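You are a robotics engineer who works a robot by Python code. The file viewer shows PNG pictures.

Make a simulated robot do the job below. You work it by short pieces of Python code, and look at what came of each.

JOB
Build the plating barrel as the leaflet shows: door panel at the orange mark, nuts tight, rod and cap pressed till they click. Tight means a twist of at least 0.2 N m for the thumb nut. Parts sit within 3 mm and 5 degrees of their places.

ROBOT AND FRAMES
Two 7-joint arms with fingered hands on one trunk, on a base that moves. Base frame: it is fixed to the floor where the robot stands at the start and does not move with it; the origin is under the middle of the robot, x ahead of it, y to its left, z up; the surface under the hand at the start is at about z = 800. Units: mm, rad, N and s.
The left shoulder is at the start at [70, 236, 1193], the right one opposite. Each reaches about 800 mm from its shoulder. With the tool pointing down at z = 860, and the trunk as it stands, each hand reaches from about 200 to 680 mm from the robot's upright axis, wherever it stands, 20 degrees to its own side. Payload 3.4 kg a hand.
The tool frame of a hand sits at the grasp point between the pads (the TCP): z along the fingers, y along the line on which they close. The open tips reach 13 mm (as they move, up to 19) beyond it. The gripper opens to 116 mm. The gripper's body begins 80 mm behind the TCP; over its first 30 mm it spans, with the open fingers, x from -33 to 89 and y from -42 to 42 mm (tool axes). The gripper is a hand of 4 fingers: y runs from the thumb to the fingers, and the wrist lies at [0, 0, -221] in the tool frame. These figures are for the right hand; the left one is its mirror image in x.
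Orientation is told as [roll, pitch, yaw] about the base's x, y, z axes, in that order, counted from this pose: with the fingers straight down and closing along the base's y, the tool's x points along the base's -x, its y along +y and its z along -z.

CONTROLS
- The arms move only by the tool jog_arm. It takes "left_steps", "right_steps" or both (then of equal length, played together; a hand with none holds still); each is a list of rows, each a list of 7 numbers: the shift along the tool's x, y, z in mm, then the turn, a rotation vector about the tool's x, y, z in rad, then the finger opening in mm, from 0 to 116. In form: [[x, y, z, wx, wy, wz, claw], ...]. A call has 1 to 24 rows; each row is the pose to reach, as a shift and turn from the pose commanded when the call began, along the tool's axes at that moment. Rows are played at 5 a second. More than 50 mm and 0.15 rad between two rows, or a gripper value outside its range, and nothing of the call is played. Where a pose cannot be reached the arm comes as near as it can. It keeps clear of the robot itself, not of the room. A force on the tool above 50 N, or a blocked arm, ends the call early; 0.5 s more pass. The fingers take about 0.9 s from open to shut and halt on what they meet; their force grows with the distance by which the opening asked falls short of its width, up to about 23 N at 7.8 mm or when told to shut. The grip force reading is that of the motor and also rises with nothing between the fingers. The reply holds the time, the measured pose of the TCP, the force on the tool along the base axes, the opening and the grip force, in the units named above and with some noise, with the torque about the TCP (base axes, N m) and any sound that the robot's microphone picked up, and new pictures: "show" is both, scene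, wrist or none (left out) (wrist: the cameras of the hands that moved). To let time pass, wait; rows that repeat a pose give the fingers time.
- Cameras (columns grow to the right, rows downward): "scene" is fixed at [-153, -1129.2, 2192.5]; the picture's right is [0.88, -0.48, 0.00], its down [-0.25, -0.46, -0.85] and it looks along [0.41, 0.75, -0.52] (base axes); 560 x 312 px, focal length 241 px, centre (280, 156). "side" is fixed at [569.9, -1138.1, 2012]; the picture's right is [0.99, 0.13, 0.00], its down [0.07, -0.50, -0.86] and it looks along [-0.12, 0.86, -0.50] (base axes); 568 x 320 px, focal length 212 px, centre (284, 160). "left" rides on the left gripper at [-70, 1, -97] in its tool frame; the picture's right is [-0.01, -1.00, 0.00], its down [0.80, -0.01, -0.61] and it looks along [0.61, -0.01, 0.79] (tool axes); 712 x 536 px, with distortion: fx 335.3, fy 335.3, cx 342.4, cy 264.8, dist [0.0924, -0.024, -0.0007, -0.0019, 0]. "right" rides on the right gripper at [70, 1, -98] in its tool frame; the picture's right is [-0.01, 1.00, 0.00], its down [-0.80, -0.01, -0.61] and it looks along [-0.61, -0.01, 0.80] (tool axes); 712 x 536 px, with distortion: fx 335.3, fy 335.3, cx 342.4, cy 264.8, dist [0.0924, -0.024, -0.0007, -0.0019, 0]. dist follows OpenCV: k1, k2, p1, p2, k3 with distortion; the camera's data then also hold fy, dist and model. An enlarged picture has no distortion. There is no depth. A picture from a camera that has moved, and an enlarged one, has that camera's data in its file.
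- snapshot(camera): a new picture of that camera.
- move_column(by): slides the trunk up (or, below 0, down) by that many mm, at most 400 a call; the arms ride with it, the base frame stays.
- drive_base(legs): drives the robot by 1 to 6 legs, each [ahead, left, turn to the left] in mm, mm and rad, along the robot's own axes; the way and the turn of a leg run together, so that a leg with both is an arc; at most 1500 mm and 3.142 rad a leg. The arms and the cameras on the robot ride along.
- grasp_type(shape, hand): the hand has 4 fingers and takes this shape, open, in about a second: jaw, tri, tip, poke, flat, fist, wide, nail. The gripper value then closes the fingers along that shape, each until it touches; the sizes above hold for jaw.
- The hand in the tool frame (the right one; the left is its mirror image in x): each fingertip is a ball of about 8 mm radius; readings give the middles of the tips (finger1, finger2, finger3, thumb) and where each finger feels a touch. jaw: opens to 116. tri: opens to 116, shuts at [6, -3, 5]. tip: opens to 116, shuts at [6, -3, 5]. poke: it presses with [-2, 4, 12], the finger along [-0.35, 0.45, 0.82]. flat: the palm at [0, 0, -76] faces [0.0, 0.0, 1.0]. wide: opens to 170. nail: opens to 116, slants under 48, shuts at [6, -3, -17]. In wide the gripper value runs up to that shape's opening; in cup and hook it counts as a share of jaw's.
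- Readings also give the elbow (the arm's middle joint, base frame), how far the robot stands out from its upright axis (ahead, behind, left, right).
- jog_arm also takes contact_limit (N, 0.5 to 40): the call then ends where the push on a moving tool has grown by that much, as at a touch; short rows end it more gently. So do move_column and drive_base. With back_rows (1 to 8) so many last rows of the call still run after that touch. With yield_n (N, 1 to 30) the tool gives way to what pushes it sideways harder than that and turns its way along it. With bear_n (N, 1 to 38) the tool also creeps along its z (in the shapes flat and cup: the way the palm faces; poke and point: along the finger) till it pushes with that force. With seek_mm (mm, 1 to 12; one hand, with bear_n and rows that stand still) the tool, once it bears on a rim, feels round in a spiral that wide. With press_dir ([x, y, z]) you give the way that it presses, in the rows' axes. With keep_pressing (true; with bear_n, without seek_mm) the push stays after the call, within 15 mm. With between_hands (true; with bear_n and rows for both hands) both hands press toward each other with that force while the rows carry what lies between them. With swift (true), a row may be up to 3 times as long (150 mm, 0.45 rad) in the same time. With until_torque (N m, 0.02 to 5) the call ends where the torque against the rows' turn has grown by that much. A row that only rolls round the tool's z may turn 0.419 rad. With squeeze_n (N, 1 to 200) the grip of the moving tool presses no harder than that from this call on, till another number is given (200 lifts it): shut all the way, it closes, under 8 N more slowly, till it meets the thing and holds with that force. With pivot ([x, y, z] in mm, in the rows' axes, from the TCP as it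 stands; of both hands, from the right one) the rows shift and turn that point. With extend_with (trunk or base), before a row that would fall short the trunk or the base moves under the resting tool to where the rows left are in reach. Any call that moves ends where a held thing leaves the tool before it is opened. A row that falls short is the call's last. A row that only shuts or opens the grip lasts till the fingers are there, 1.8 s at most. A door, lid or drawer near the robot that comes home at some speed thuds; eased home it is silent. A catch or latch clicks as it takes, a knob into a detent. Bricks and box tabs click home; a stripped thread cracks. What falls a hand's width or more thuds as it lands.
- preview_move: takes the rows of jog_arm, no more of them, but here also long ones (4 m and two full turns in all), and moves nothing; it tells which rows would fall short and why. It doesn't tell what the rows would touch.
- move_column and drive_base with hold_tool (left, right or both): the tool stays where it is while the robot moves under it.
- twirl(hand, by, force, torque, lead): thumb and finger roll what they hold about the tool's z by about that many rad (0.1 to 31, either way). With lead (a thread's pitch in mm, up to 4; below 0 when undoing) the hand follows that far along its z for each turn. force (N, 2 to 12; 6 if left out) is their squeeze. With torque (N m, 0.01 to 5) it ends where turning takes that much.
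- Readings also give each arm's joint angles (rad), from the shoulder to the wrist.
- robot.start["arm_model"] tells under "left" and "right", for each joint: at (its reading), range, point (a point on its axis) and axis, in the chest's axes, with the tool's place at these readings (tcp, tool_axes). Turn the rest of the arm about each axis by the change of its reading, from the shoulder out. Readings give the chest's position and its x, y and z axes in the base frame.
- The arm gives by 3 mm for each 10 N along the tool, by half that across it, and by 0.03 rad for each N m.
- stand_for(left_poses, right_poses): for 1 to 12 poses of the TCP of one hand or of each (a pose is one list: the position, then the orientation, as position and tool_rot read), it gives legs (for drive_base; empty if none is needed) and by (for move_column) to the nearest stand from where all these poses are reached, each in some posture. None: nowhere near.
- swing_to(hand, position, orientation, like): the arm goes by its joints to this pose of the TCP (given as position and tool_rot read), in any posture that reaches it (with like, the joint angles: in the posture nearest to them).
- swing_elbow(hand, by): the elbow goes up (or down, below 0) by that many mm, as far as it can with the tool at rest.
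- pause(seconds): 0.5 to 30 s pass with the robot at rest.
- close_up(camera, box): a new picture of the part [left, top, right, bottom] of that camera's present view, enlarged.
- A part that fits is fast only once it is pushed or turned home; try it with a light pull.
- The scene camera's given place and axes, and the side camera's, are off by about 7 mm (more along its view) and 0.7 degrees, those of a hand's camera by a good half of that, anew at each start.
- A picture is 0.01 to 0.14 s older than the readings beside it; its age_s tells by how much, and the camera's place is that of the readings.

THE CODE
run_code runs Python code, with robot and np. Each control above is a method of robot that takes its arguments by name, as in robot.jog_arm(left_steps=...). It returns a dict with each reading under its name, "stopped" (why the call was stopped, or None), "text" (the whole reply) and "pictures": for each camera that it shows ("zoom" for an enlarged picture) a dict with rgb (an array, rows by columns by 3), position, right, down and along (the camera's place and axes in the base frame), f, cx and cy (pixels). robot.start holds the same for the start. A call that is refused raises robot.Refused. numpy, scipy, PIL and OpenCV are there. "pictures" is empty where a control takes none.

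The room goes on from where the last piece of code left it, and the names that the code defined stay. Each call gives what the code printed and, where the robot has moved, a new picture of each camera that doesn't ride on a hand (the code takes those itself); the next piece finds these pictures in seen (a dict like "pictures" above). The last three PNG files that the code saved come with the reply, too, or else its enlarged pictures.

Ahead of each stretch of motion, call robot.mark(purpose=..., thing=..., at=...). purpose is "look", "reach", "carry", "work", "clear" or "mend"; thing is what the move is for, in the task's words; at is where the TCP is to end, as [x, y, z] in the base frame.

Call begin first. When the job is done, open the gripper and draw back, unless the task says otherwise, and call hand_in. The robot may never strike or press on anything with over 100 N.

Request:
begin()

```text
The code runs in /workdir/runs/start0.
time: 0.0
left_position: [412.2, -5.2, 1097.6]
left_tool_rot: [0.002, 0.0, -0.001]
left_ft_force: [0.0, 0.4, 0.3]
left_wrist_torque: [0.0, 0.03, 0.01]
left_gripper_width: 116.0
left_grasp_force: 0.0
left_shape: jaw
left_fingertips: [[-19.0, 66.0, 5.0], [19.0, 66.3, 4.6], [18.7, -65.9, 5.6], [-19.0, -66.1, 5.2]]
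left_joint angles: [1.669, 0.255, -1.285, 1.651, -1.45, 1.871, -0.143]
left_elbow: [336.9, 278.9, 1228.3]
right_position: [322.0, -315.2, 1092.0]
right_tool_rot: [0.002, 0.002, -0.001]
right_ft_force: [-0.4, 0.6, 0.5]
right_wrist_torque: [0.03, 0.02, -0.01]
right_gripper_width: 115.7
right_grasp_force: 0.0
right_shape: jaw
right_fingertips: [[19.1, 66.7, 5.7], [-18.9, 66.2, 4.4], [-18.7, -65.5, 5.0], [19.4, -66.1, 5.2]]
right_joint angles: [0.044, 1.695, 0.375, 2.306, -1.192, 1.789, 2.368]
right_elbow: [94.4, -505.4, 1238.1]
trunk travel left (down, up): [-700.0, 240.0]
robot x, y, heading: [-3.5, 1.2, 0.001]
stands out: [507.0, 263.0, 340.0, 577.0]
chest position: [2.0, -0.5, 1193.6]
chest axes: [[1.0, 0.0, -0.0022], [0.0, 1.0, 0.0013], [0.0022, -0.0013, 1.0]]
at 0 s; pictures: scene, side
```

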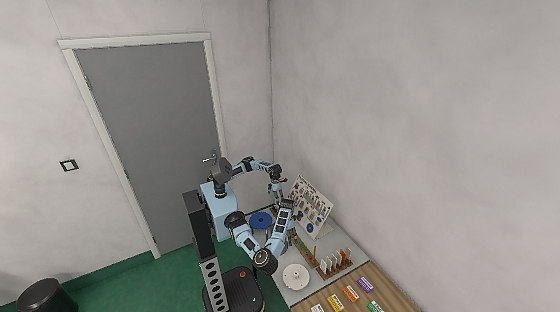

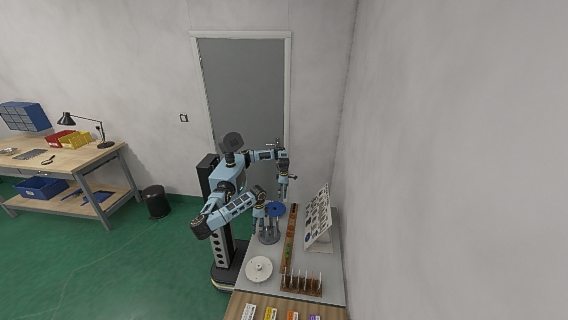

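```python
from PIL import Image
import cv2, os, json
print(robot.start.keys())
def save(p,name,scale=1):
    im=Image.fromarray(np.asarray(p['rgb']).astype(np.uint8))
    if scale!=1: im=im.resize((int(im.width*scale),int(im.height*scale)),Image.LANCZOS)
    im.save(name)
def cam(p): return {k:(np.round(v,4).tolist() if not isinstance(v,str) else v) for k,v in p.items() if k!='rgb'}
r=robot.snapshot(camera='left'); L0=r['pictures']['left']; print(cam(L0)); save(L0,'l0.png',1.5)
r=robot.snapshot(camera='right'); R0=r['pictures']['right']; print(cam(R0)); save(R0,'r0.png',1.5)
r=robot.close_up(camera='side',box=[230,170,360,310]); Z=r['pictures']['zoom']; print(cam(Z), Z['rgb'].shape); save(Z,'z0.png')
```

```text
dict_keys(['stopped', 'text', 'time', 'left_position', 'left_tool_rot', 'left_ft_force', 'left_wrist_torque', 'left_gripper_width', 'left_grasp_force', 'left_shape', 'left_fingertips', 'left_joint angles', 'left_elbow', 'right_position', 'right_tool_rot', 'right_ft_force', 'right_wrist_torque', 'right_gripper_width', 'right_grasp_force', 'right_shape', 'right_fingertips', 'right_joint angles', 'right_elbow', 'trunk travel left (down, up)', 'robot x, y, heading', 'stands out', 'chest position', 'chest axes', 'pictures', 'arm_model'])
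{'position': [480.0, -3.0, 1195.6], 'right': [0.0096, -1.0, -0.0009], 'down': [-0.7953, -0.0082, 0.6062], 'along': [-0.6062, -0.0051, -0.7953], 'f': 335.3, 'cx': 342.4, 'cy': 264.8, 'fy': 335.3, 'dist': [0.0924, -0.024, -0.0007, -0.0019, 0.0], 'model': 'radial', 'age_s': 0.03}
{'position': [251.8, -315.2, 1189.0], 'right': [0.0101, 1.0, 0.001], 'down': [0.7957, -0.0087, 0.6057], 'along': [0.6057, -0.0053, -0.7957], 'f': 335.3, 'cx': 342.4, 'cy': 264.8, 'fy': 335.3, 'dist': [0.0924, -0.024, -0.0007, -0.0019, 0.0], 'model': 'radial', 'age_s': 0.047}
{'position': [569.9, -1138.1, 2012.0], 'right': [0.9911, 0.133, 0.0], 'down': [0.0669, -0.4987, -0.8642], 'along': [-0.115, 0.8565, -0.5031], 'f': 483.7, 'cx': 258.9, 'cy': -22.9, 'age_s': 0.074} (320, 568, 3)
at 0 s; pictures: l0.png, r0.png, z0.png
```

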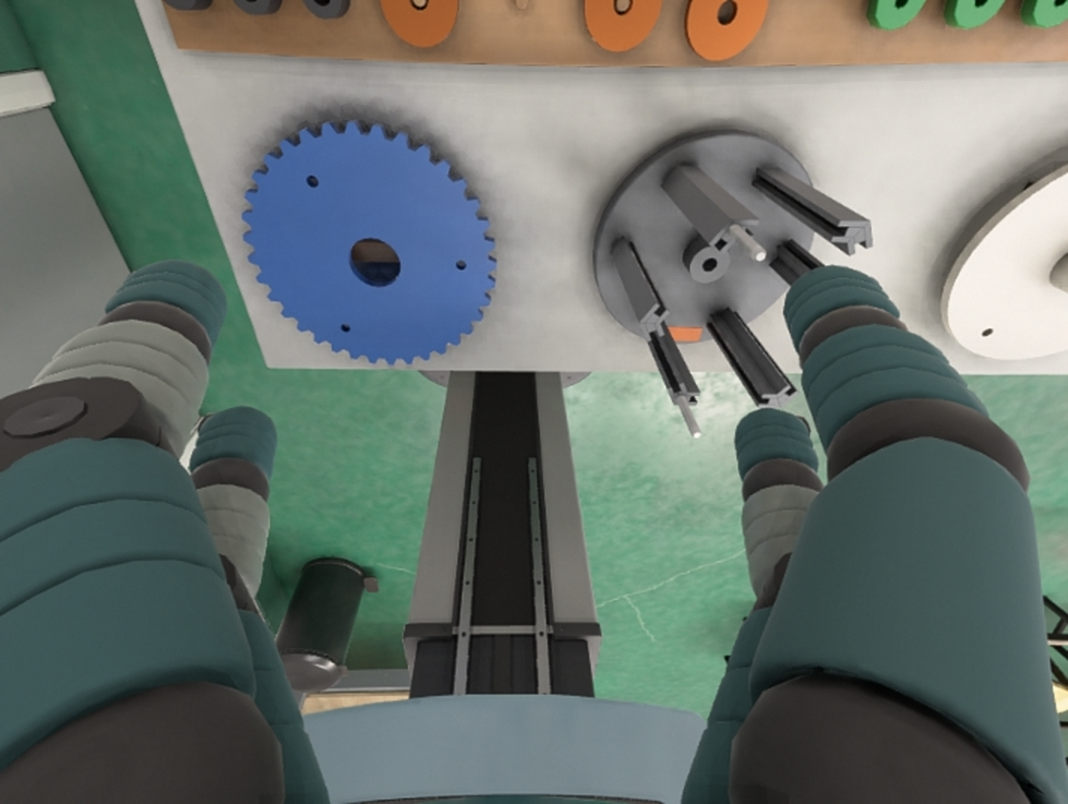

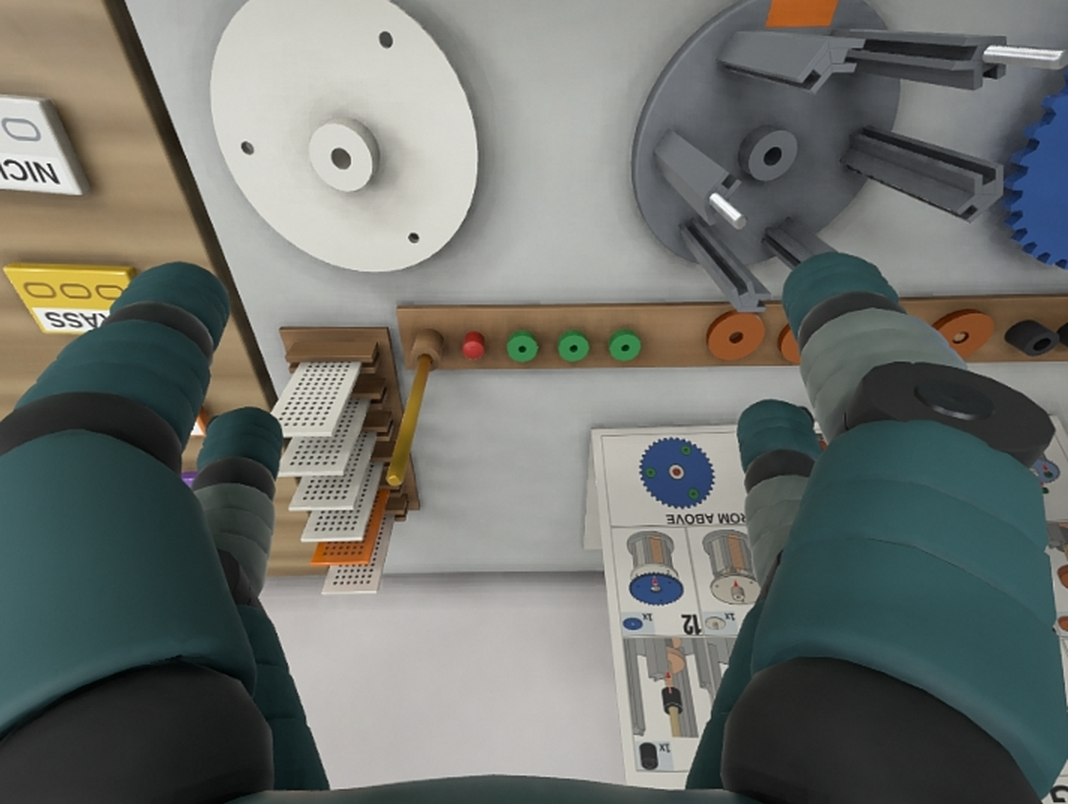

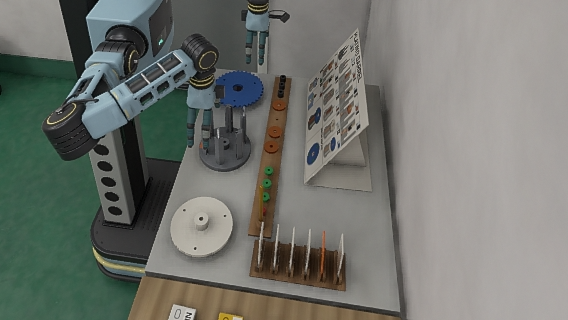

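```python
r=robot.close_up(camera='scene',box=[270,170,360,245]); Z=r['pictures']['zoom']; print(cam(Z), Z['rgb'].shape); save(Z,'z0.png',2)
r=robot.close_up(camera='side',box=[290,180,350,255]); Z=r['pictures']['zoom']; print(cam(Z), Z['rgb'].shape); save(Z,'z1.png',2)
r=robot.close_up(camera='right',box=[380,270,712,536]); Z=r['pictures']['zoom']; print(cam(Z), Z['rgb'].shape); Image.fromarray(Z['rgb']).rotate(180).resize((1068,804),Image.LANCZOS).save('z2.png')
```

```text
{'position': [-153.0, -1129.2, 2192.5], 'right': [0.8761, -0.4821, 0.0], 'down': [-0.2527, -0.4592, -0.8516], 'along': [0.4106, 0.7461, -0.5241], 'f': 1001.3, 'cx': 134.4, 'cy': -58.2, 'age_s': 0.123} (312, 560, 3)
{'position': [569.9, -1138.1, 2012.0], 'right': [0.9911, 0.133, 0.0], 'down': [0.0669, -0.4987, -0.8642], 'along': [-0.115, 0.8565, -0.5031], 'f': 903.0, 'cx': 130.4, 'cy': -85.3, 'age_s': 0.074} (320, 568, 3)
{'position': [251.8, -315.2, 1189.0], 'right': [0.0101, 1.0, 0.001], 'down': [0.7957, -0.0087, 0.6057], 'along': [0.6057, -0.0053, -0.7957], 'f': 710.5, 'cx': -28.7, 'cy': -10.9, 'age_s': 0.047} (539, 712, 3)
at 0 s; pictures: z0.png, z1.png, z2.png
```

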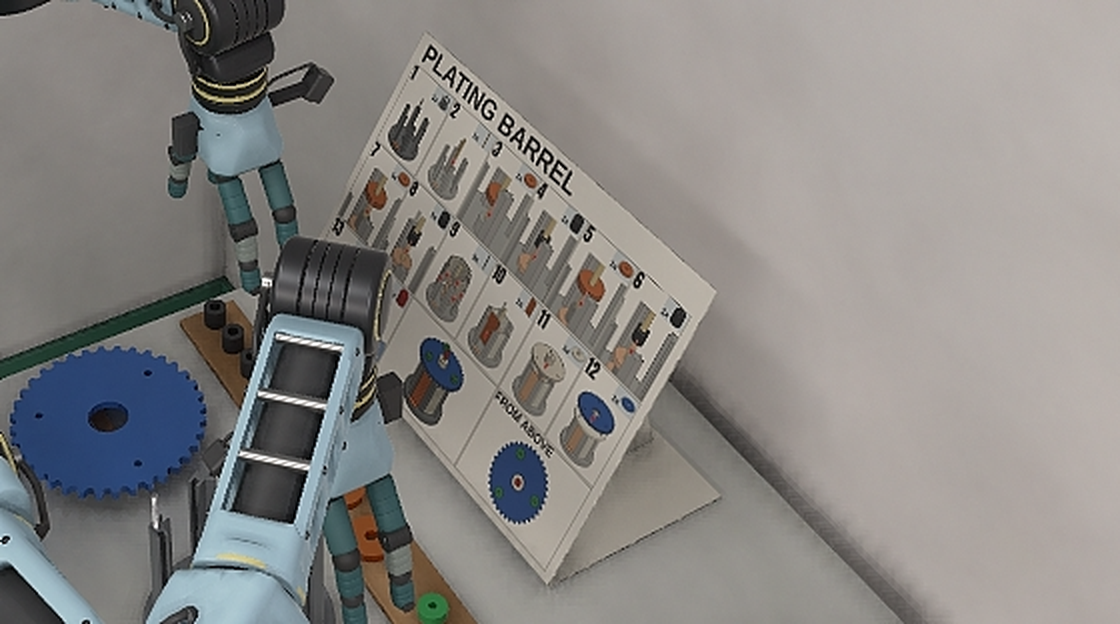

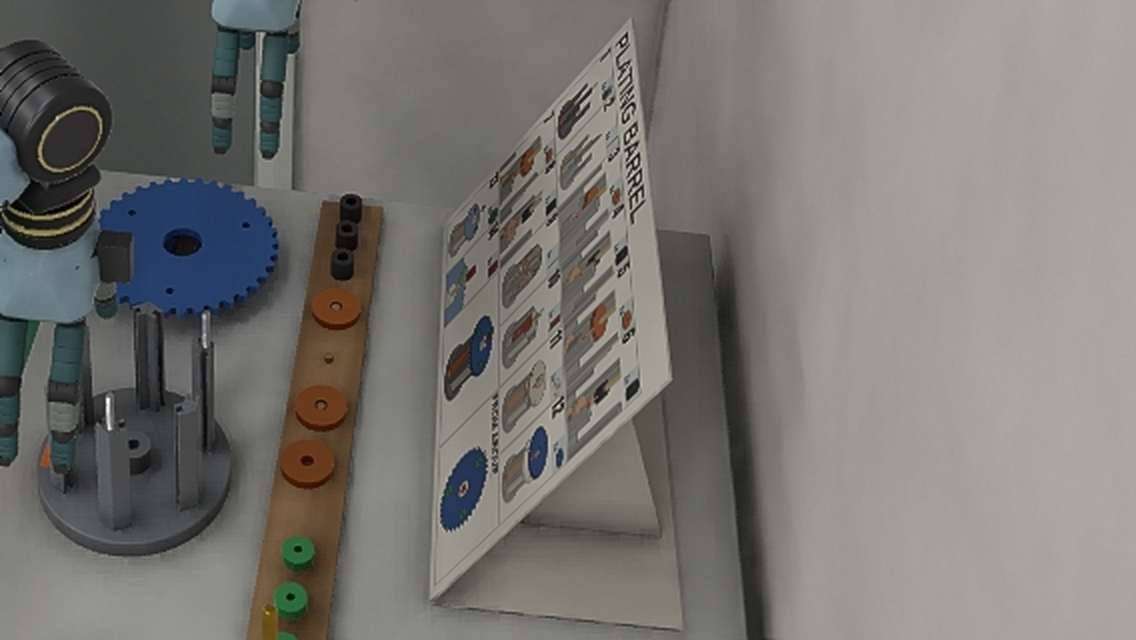

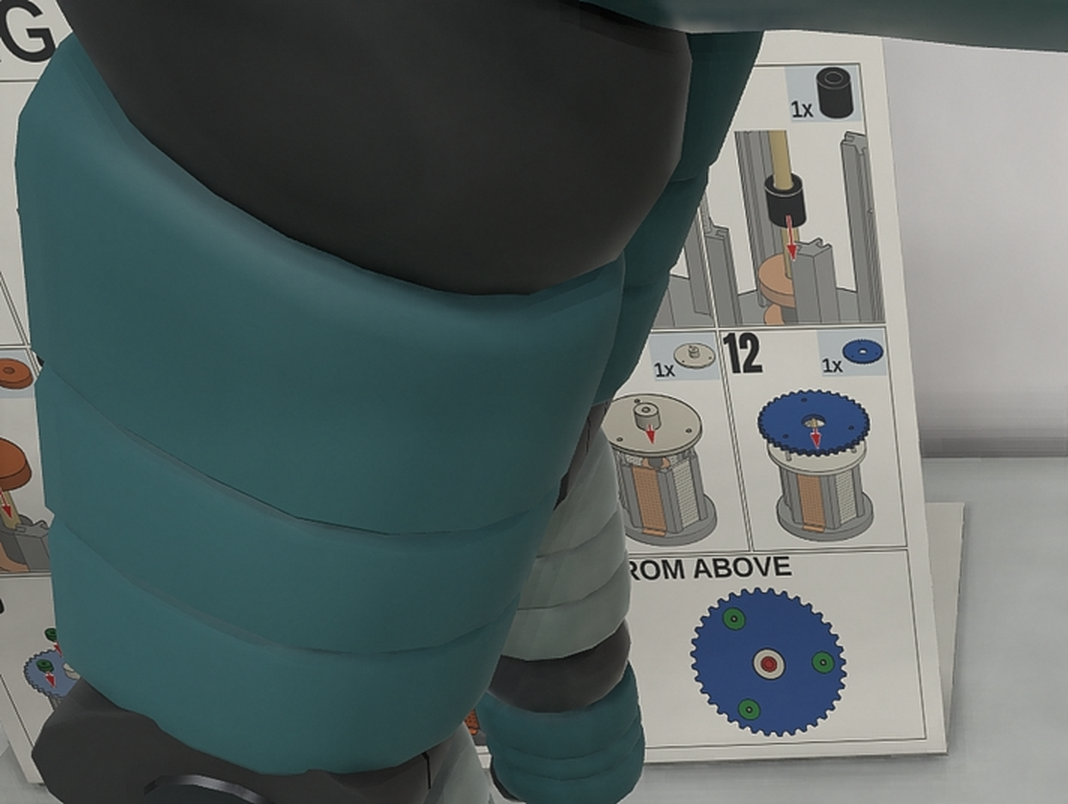

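```python
def zoom(c,box,name=None,scale=1,rot=0):
    r=robot.close_up(camera=c,box=box); Z=r['pictures']['zoom']
    if name:
        im=Image.fromarray(Z['rgb'])
        if rot: im=im.rotate(rot,expand=True)
        if scale!=1: im=im.resize((int(im.width*scale),int(im.height*scale)),Image.LANCZOS)
        im.save(name)
    return Z
Za=zoom('scene',[275,172,345,211],'z0.png',2)
Zb=zoom('scene',[275,200,345,240],'z1.png',2)
Zc=zoom('side',[295,190,345,235],'z2.png',2)
print(cam(Za),cam(Zb),cam(Zc))
```

```text
{'position': [-153.0, -1129.2, 2192.5], 'right': [0.8761, -0.4821, 0.0], 'down': [-0.2527, -0.4592, -0.8516], 'along': [0.4106, 0.7461, -0.5241], 'f': 1925.5, 'cx': 40.0, 'cy': -128.0, 'age_s': 0.123} {'position': [-153.0, -1129.2, 2192.5], 'right': [0.8761, -0.4821, 0.0], 'down': [-0.2527, -0.4592, -0.8516], 'along': [0.4106, 0.7461, -0.5241], 'f': 1877.4, 'cx': 46.0, 'cy': -343.2, 'age_s': 0.123} {'position': [569.9, -1138.1, 2012.0], 'right': [0.9911, 0.133, 0.0], 'down': [0.0669, -0.4987, -0.8642], 'along': [-0.115, 0.8565, -0.5031], 'f': 1505.0, 'cx': 28.0, 'cy': -213.3, 'age_s': 0.074}
at 0 s; pictures: z0.png, z1.png, z2.png
```

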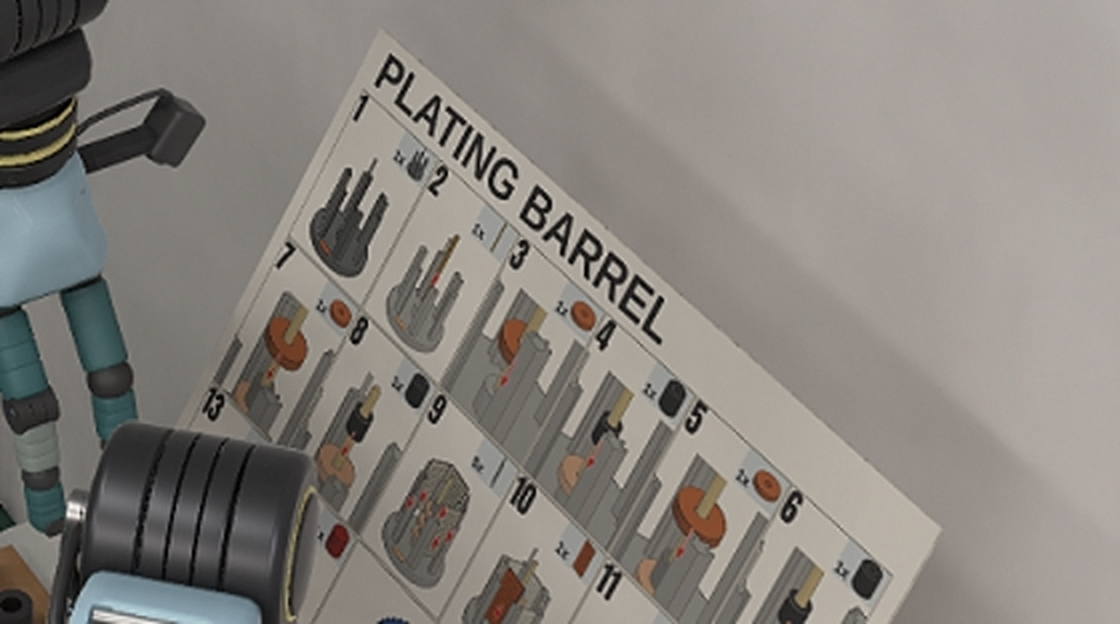

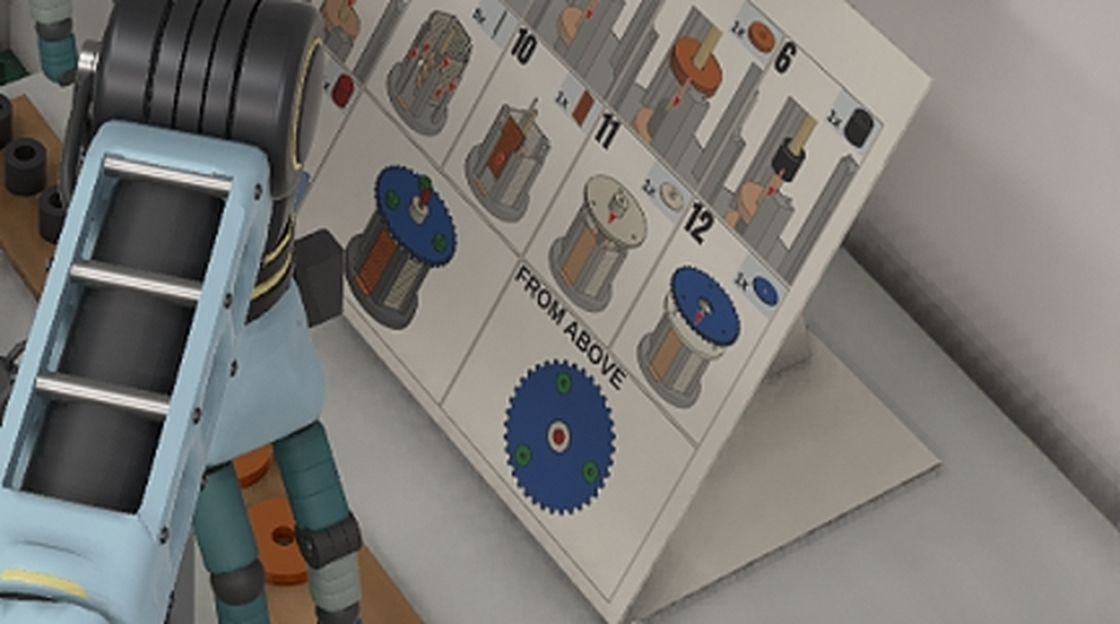

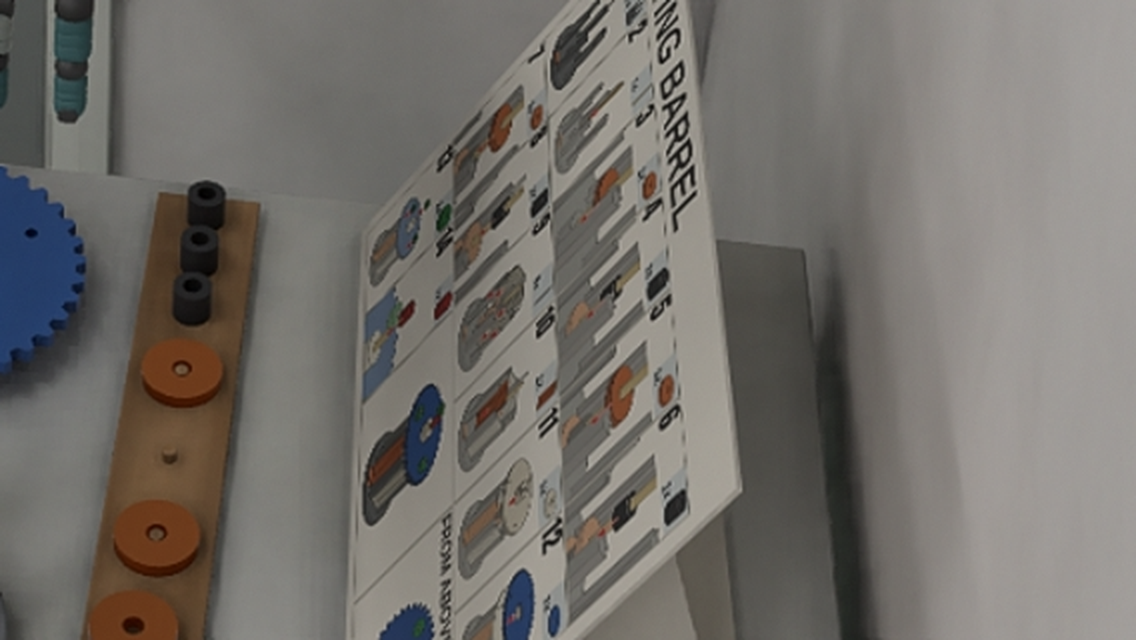

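```python
from PIL import ImageDraw
def ray(p,u,v):
    if 'dist' in p and p.get('dist') is not None and np.any(np.array(p['dist'])!=0):
        K=np.array([[p['f'],0,p['cx']],[0,p.get('fy',p['f']),p['cy']],[0,0,1.]])
        xy=cv2.undistortPoints(np.array([[[u,v]]],float),K,np.array(p['dist'],float))[0,0]
    else: xy=[(u-p['cx'])/p['f'],(v-p['cy'])/p['f']]
    d=xy[0]*np.array(p['right'])+xy[1]*np.array(p['down'])+np.array(p['along'])
    return np.array(p['position'],float),d/np.linalg.norm(d)
def onz(p,u,v,z):
    o,d=ray(p,u,v); return o+d*(z-o[2])/d[2]
def tri(*obs):
    A=np.zeros((3,3));b=np.zeros(3);rs=[]
    for p,u,v in obs:
        o,d=ray(p,u,v);M=np.eye(3)-np.outer(d,d);A+=M;b+=M@o;rs.append((o,M))
    X=np.linalg.solve(A,b)
    return X,[round(float(np.linalg.norm(M@(X-o))),2) for o,M in rs]
def proj(p,X):
    X=np.atleast_2d(np.array(X,float))-np.array(p['position'])
    x=X@np.array(p['right']);y=X@np.array(p['down']);z=X@np.array(p['along'])
    x=x/z;y=y/z
    if p.get('dist') is not None:
        k1,k2,p1,p2,k3=p['dist'];r2=x*x+y*y;s=1+k1*r2+k2*r2*r2+k3*r2**3
        x,y=x*s+2*p1*x*y+p2*(r2+2*x*x),y*s+p1*(r2+2*y*y)+2*p2*x*y
    return np.stack([p['f']*x+p['cx'],p.get('fy',p['f'])*y+p['cy']],1)
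def grid(p,name,scale=1.5,step=50,pts=None,lines=None):
    im=Image.fromarray(np.asarray(p['rgb']).astype(np.uint8)); w,h=im.size
    im=im.resize((int(w*scale),int(h*scale)),Image.LANCZOS); d=ImageDraw.Draw(im)
    if step:
      for x in range(0,w,step):
        d.line([( (x+.5)*scale,0),((x+.5)*scale,8)],fill=(255,255,0)); d.text((x*scale+2,8),str(x),fill=(255,255,0))
      for y in range(0,h,step):
        d.line([(0,(y+.5)*scale),(8,(y+.5)*scale)],fill=(255,255,0)); d.text((8,y*scale),str(y),fill=(255,255,0))
    if pts is not None:
        for u,v in proj(p,pts):
            u=(u+.5)*scale;v=(v+.5)*scale
            d.line([(u-4,v),(u+4,v)],fill=(255,0,255)); d.line([(u,v-4),(u,v+4)],fill=(255,0,255))
    if lines is not None:
        for ln in lines:
            q=(proj(p,ln)+.5)*scale
            d.line([tuple(a) for a in q],fill=(0,255,255))
    im.save(name)
ZL1=zoom('left',[380,70,600,310]); grid(ZL1,'z0.png',2,0)
ZR1=zoom('right',[410,0,712,225]); grid(ZR1,'z1.png',2,0)
ZS1=zoom('side',[250,215,290,250]); grid(ZS1,'z2.png',2,0)
print(cam(ZL1),cam(ZR1),cam(ZS1))
```

```text
{'position': [480.0, -3.0, 1195.6], 'right': [0.0096, -1.0, -0.0009], 'down': [-0.7953, -0.0082, 0.6062], 'along': [-0.6062, -0.0051, -0.7953], 'f': 770.6, 'cx': 29.1, 'cy': 435.0, 'age_s': 0.03} {'position': [251.8, -315.2, 1189.0], 'right': [0.0101, 1.0, 0.001], 'down': [0.7957, -0.0087, 0.6057], 'along': [0.6057, -0.0053, -0.7957], 'f': 837.9, 'cx': -158.3, 'cy': 631.2, 'age_s': 0.047} {'position': [569.9, -1138.1, 2012.0], 'right': [0.9911, 0.133, 0.0], 'down': [0.0669, -0.4987, -0.8642], 'along': [-0.115, 0.8565, -0.5031], 'f': 1934.9, 'cx': 412.0, 'cy': -502.9, 'age_s': 0.074}
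at 0 s; pictures: z0.png, z1.png, z2.png
```

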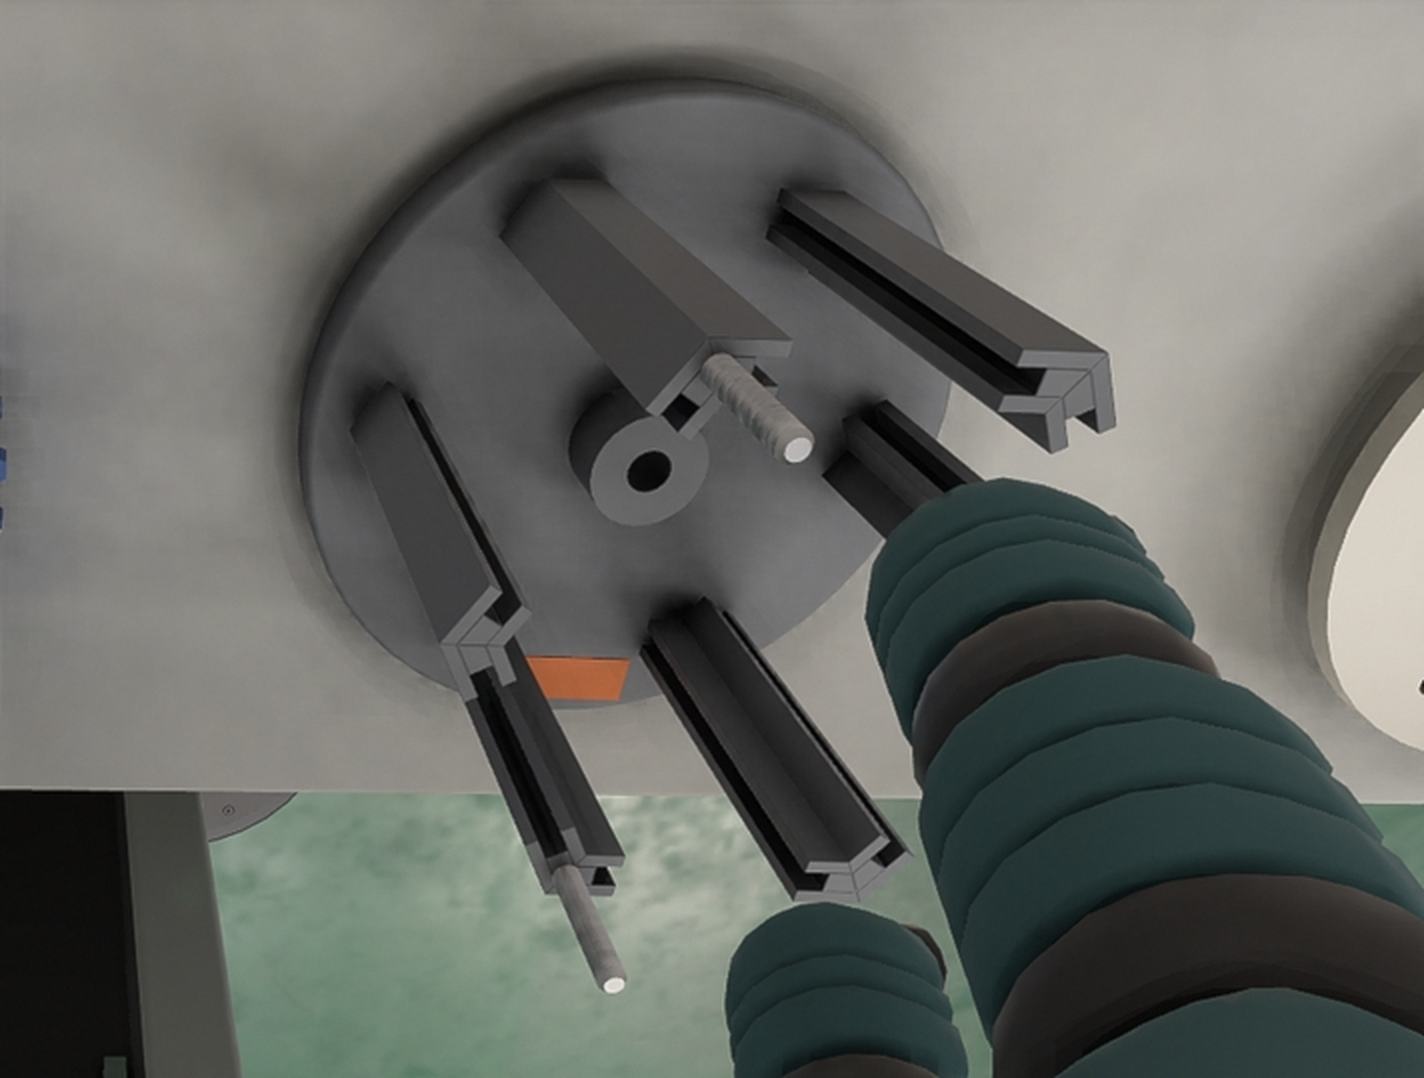

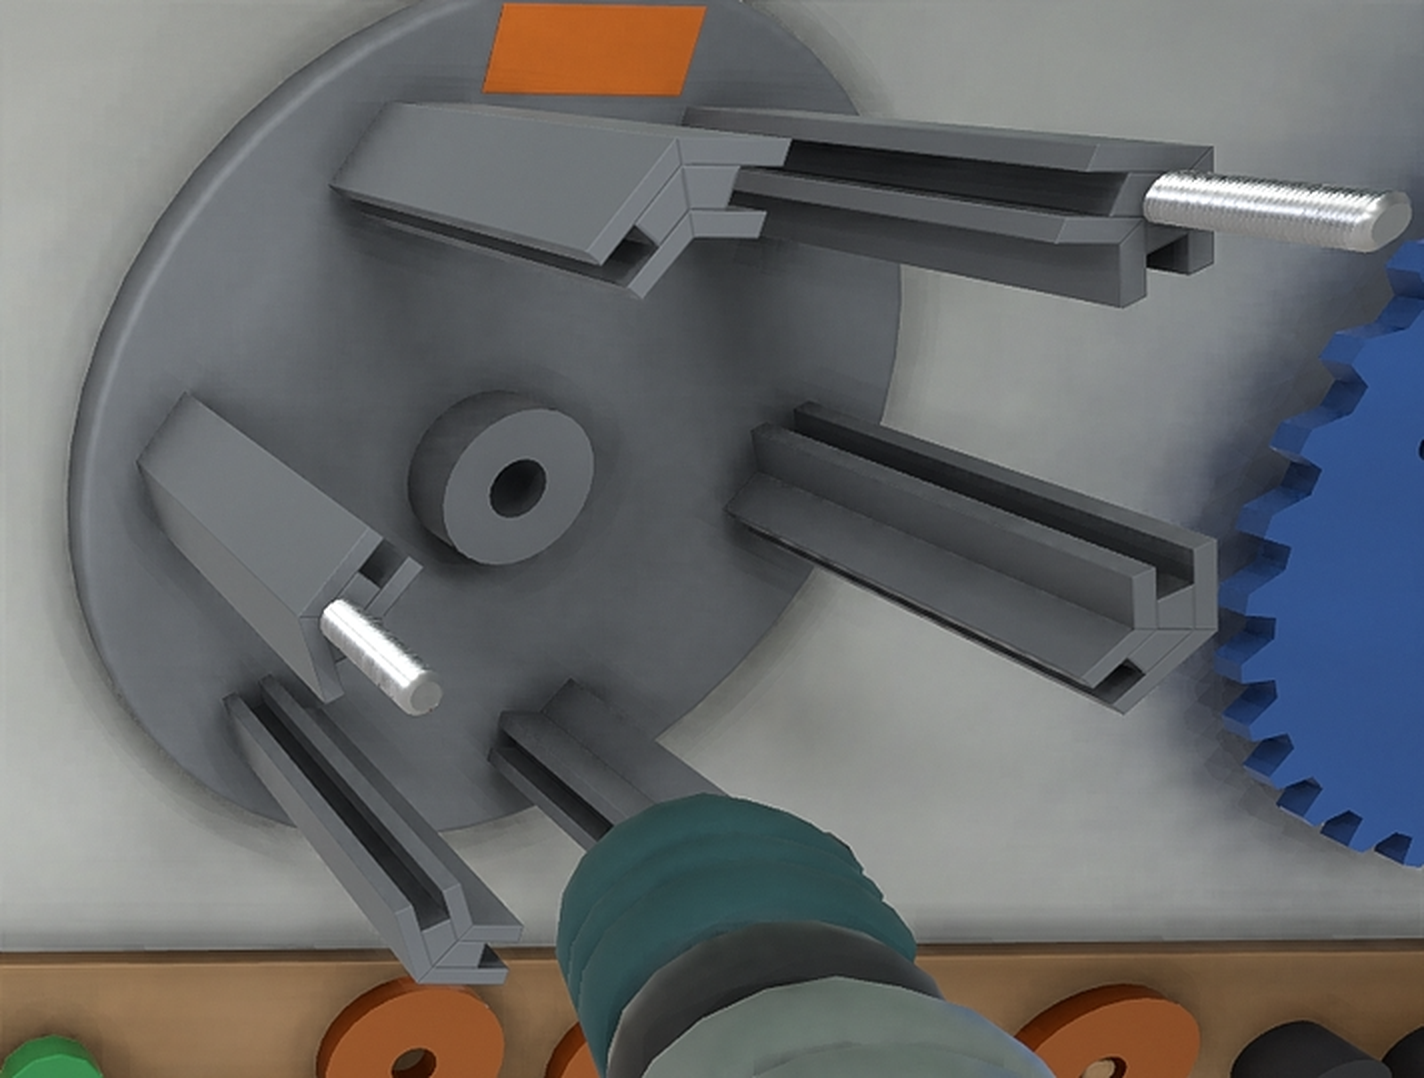

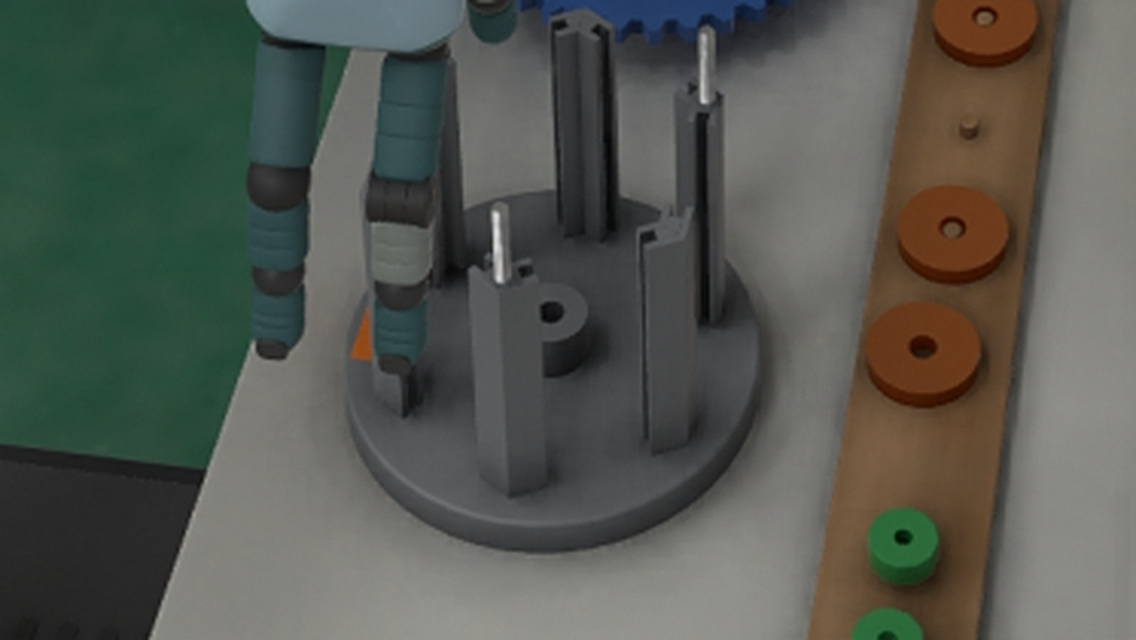

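```python
def s(p,U,V,k=2): return (p,(U+.5)/k-.5,(V+.5)/k-.5)
np.set_printoptions(precision=2,suppress=True,linewidth=150)
P={'hub':[(649,471),(517,488),(551,313)],'studNear':[(613,985),(1392,215)],'or1':[(630,658),(482,93)],'or2':[(618,701),(503,3)],
'pNR_out':[(860,901),(679,139)],'pNR_in':[(848,863),(692,238)],'pL_out':[(441,645),(1217,629)],'pFR_out':[(1107,351),(417,981)],'pFR_in':[(1047,410),(472,926)]}
for k,v in P.items():
    print(k,tri(s(ZL1,*v[0]),s(ZR1,*v[1])))
print(tri(s(ZL1,649,471),s(ZR1,517,488),s(ZS1,551,313)))
print('studFar',tri(s(ZL1,797,449),s(ZS1,707,30)),'studR',tri(s(ZR1,426,694),s(ZS1,499,206)))
ZL2=zoom('left',[100,0,712,100]); grid(ZL2,'z0.png',2,0)
ZR2=zoom('right',[260,190,480,340]); grid(ZR2,'z1.png',2,0)
ZR3=zoom('right',[160,200,300,410]); grid(ZR3,'z2.png',2,0)
```

```text
hub (array([ 330.79, -150.43,  833.81]), [1.55, 1.55])
studNear (array([ 274.33, -117.11,  961.6 ]), [0.6, 0.6])
or1 (array([ 267.32, -166.84,  813.31]), [1.86, 1.86])
or2 (array([ 253.81, -166.67,  813.68]), [2.2, 2.2])
pNR_out (array([ 268.26, -184.29,  925.57]), [0.84, 0.84])
pNR_in (array([ 279.16, -178.39,  925.56]), [1.21, 1.21])
pL_out (array([331.98, -80.16, 925.97]), [0.67, 0.67])
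pFR_out (array([ 391.01, -187.6 ,  925.71]), [0.65, 0.65])
pFR_in (array([ 380.47, -181.04,  926.05]), [0.6, 0.6])
(array([ 331.64, -148.56,  839.89]), [1.36, 5.16, 4.41])
studFar (array([ 389.3 , -116.65,  968.83]), [0.1, 0.1]) studR (array([ 329.14, -215.09,  970.48]), [4.38, 4.38])
at 0 s; pictures: z0.png, z1.png, z2.png
```

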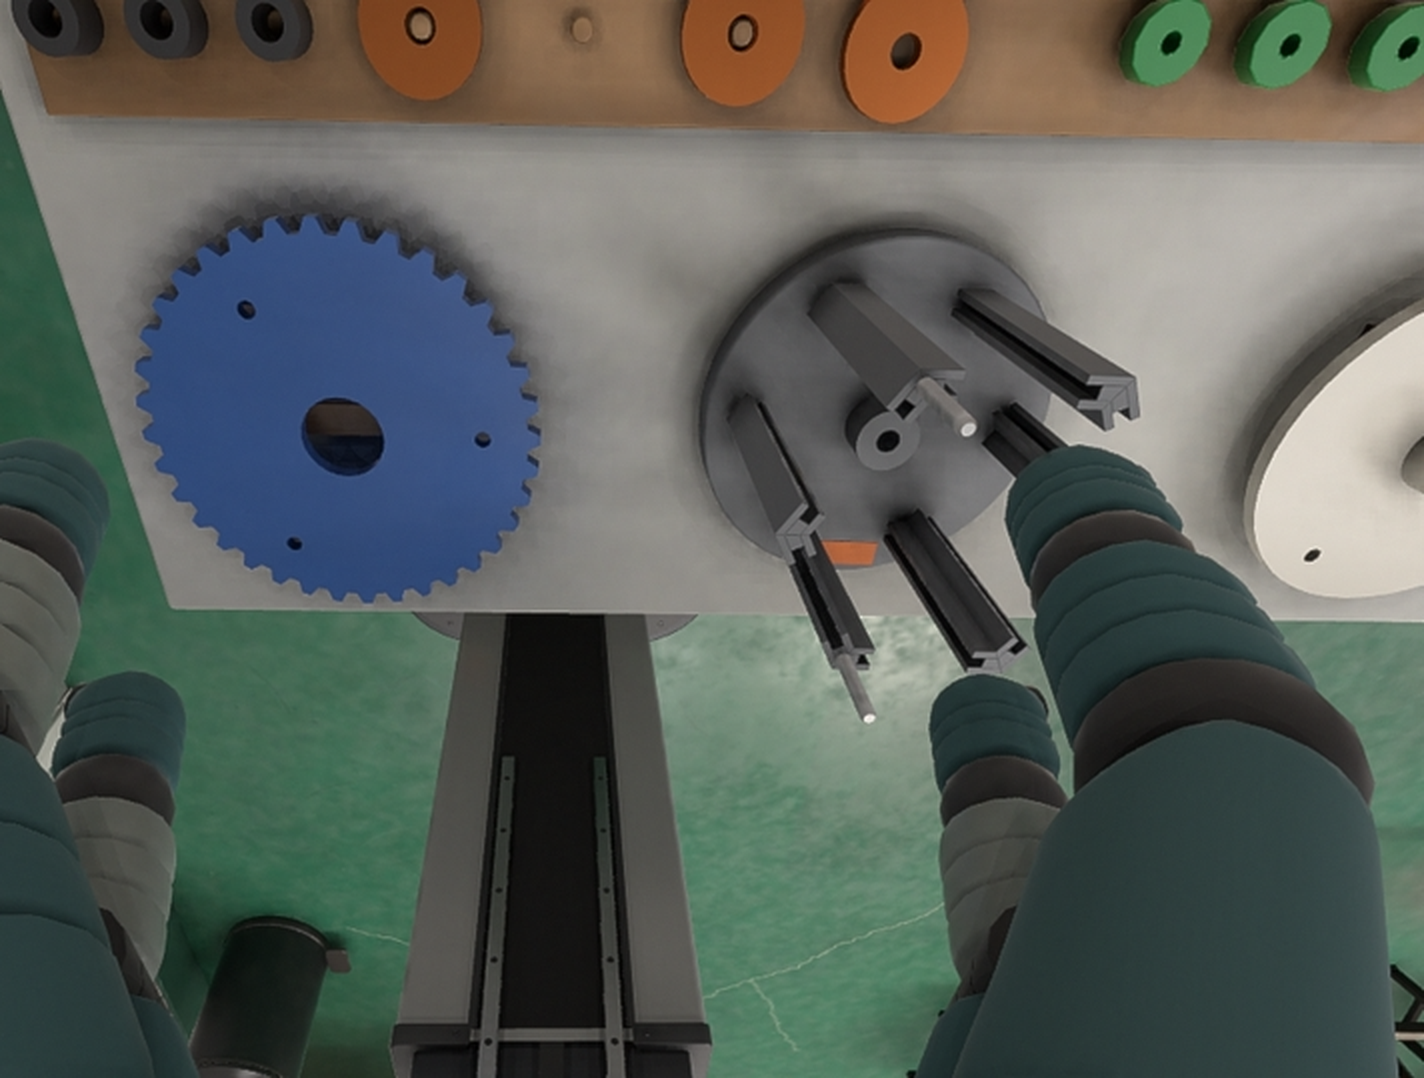

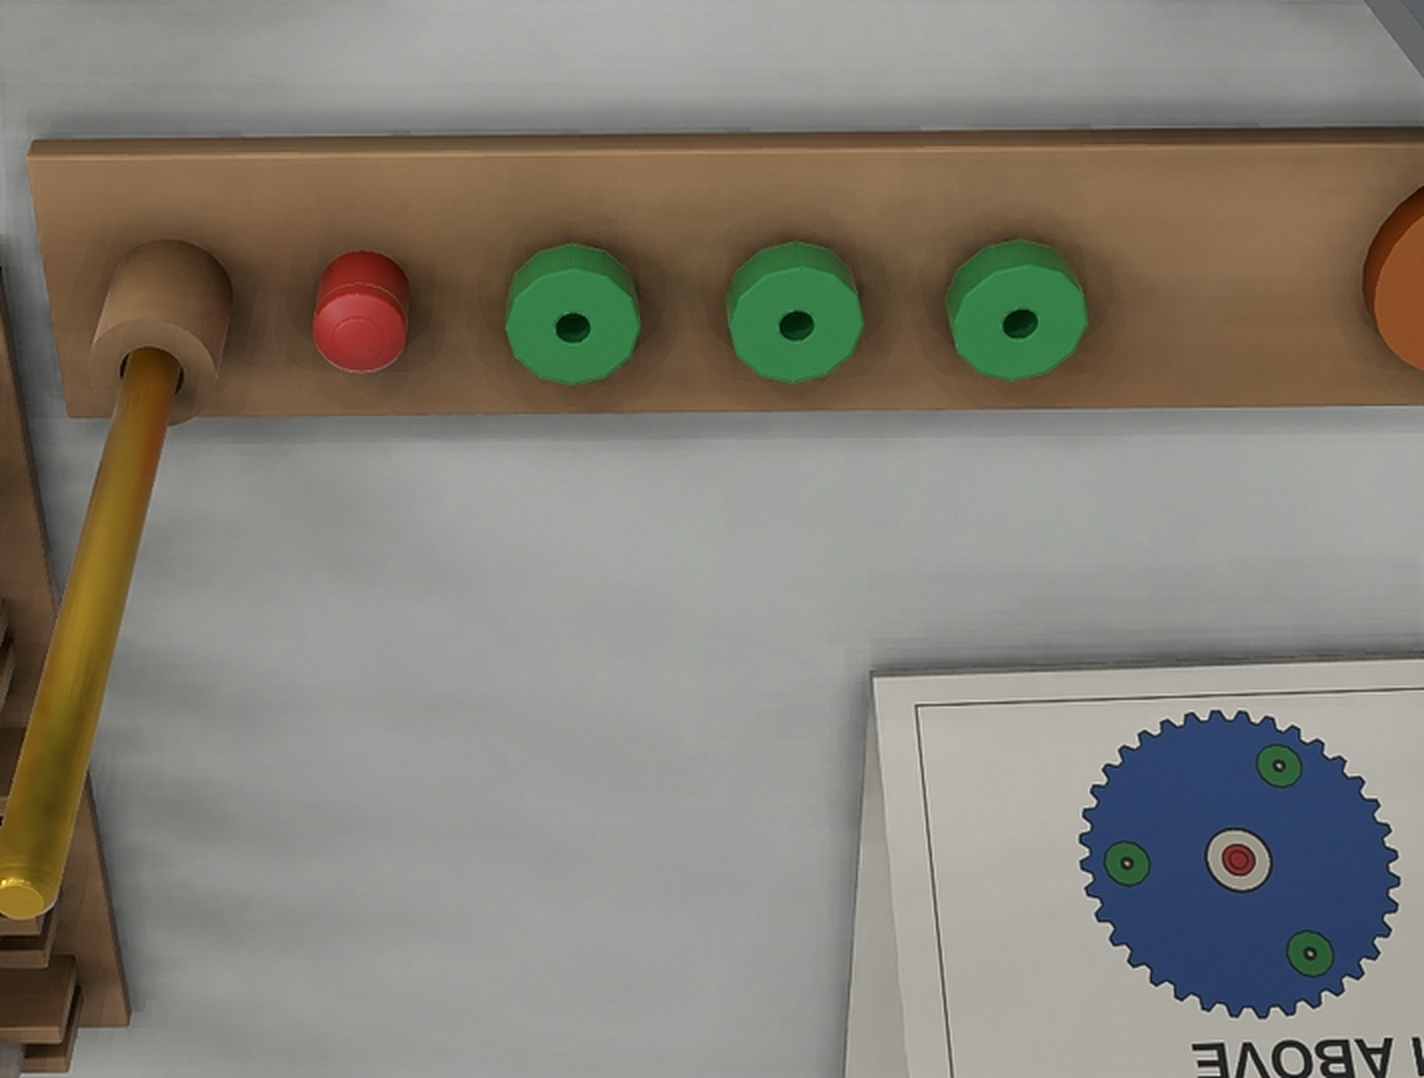

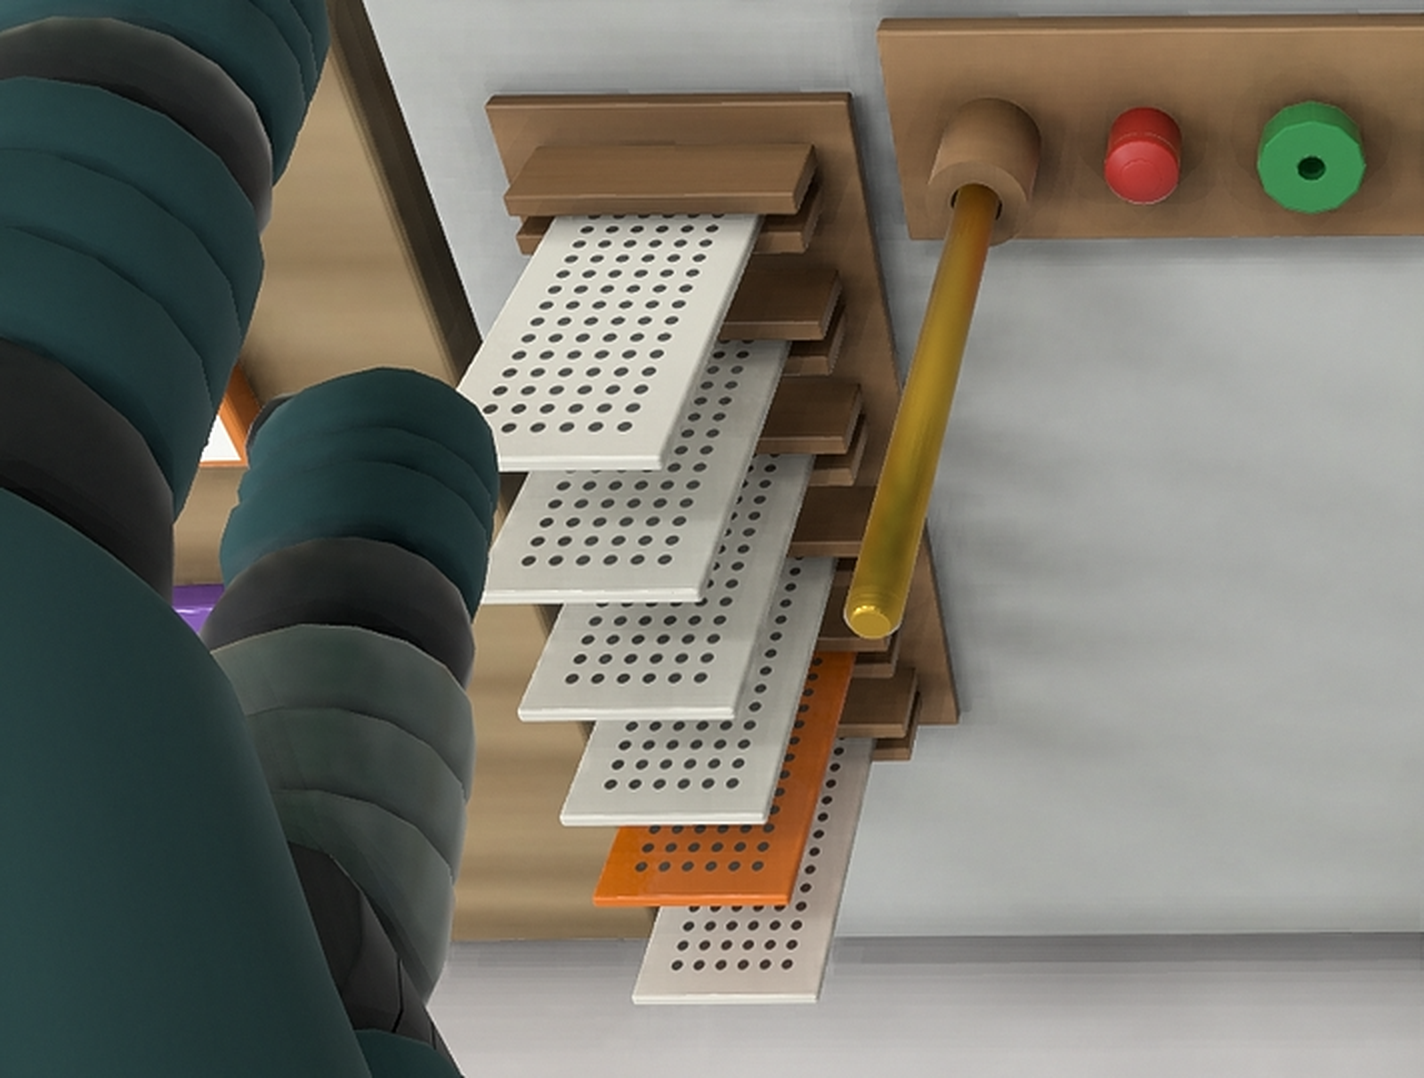

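```python
ZS2=zoom('side',[270,250,330,300]); grid(ZS2,'z0.png',2,0)
ZC2=zoom('scene',[275,235,365,295]); grid(ZC2,'z1.png',2,0)
ZS3=zoom('side',[238,250,282,288]); grid(ZS3,'z2.png',2,0)
```

```text
at 0 s; pictures: z0.png, z1.png, z2.png
```

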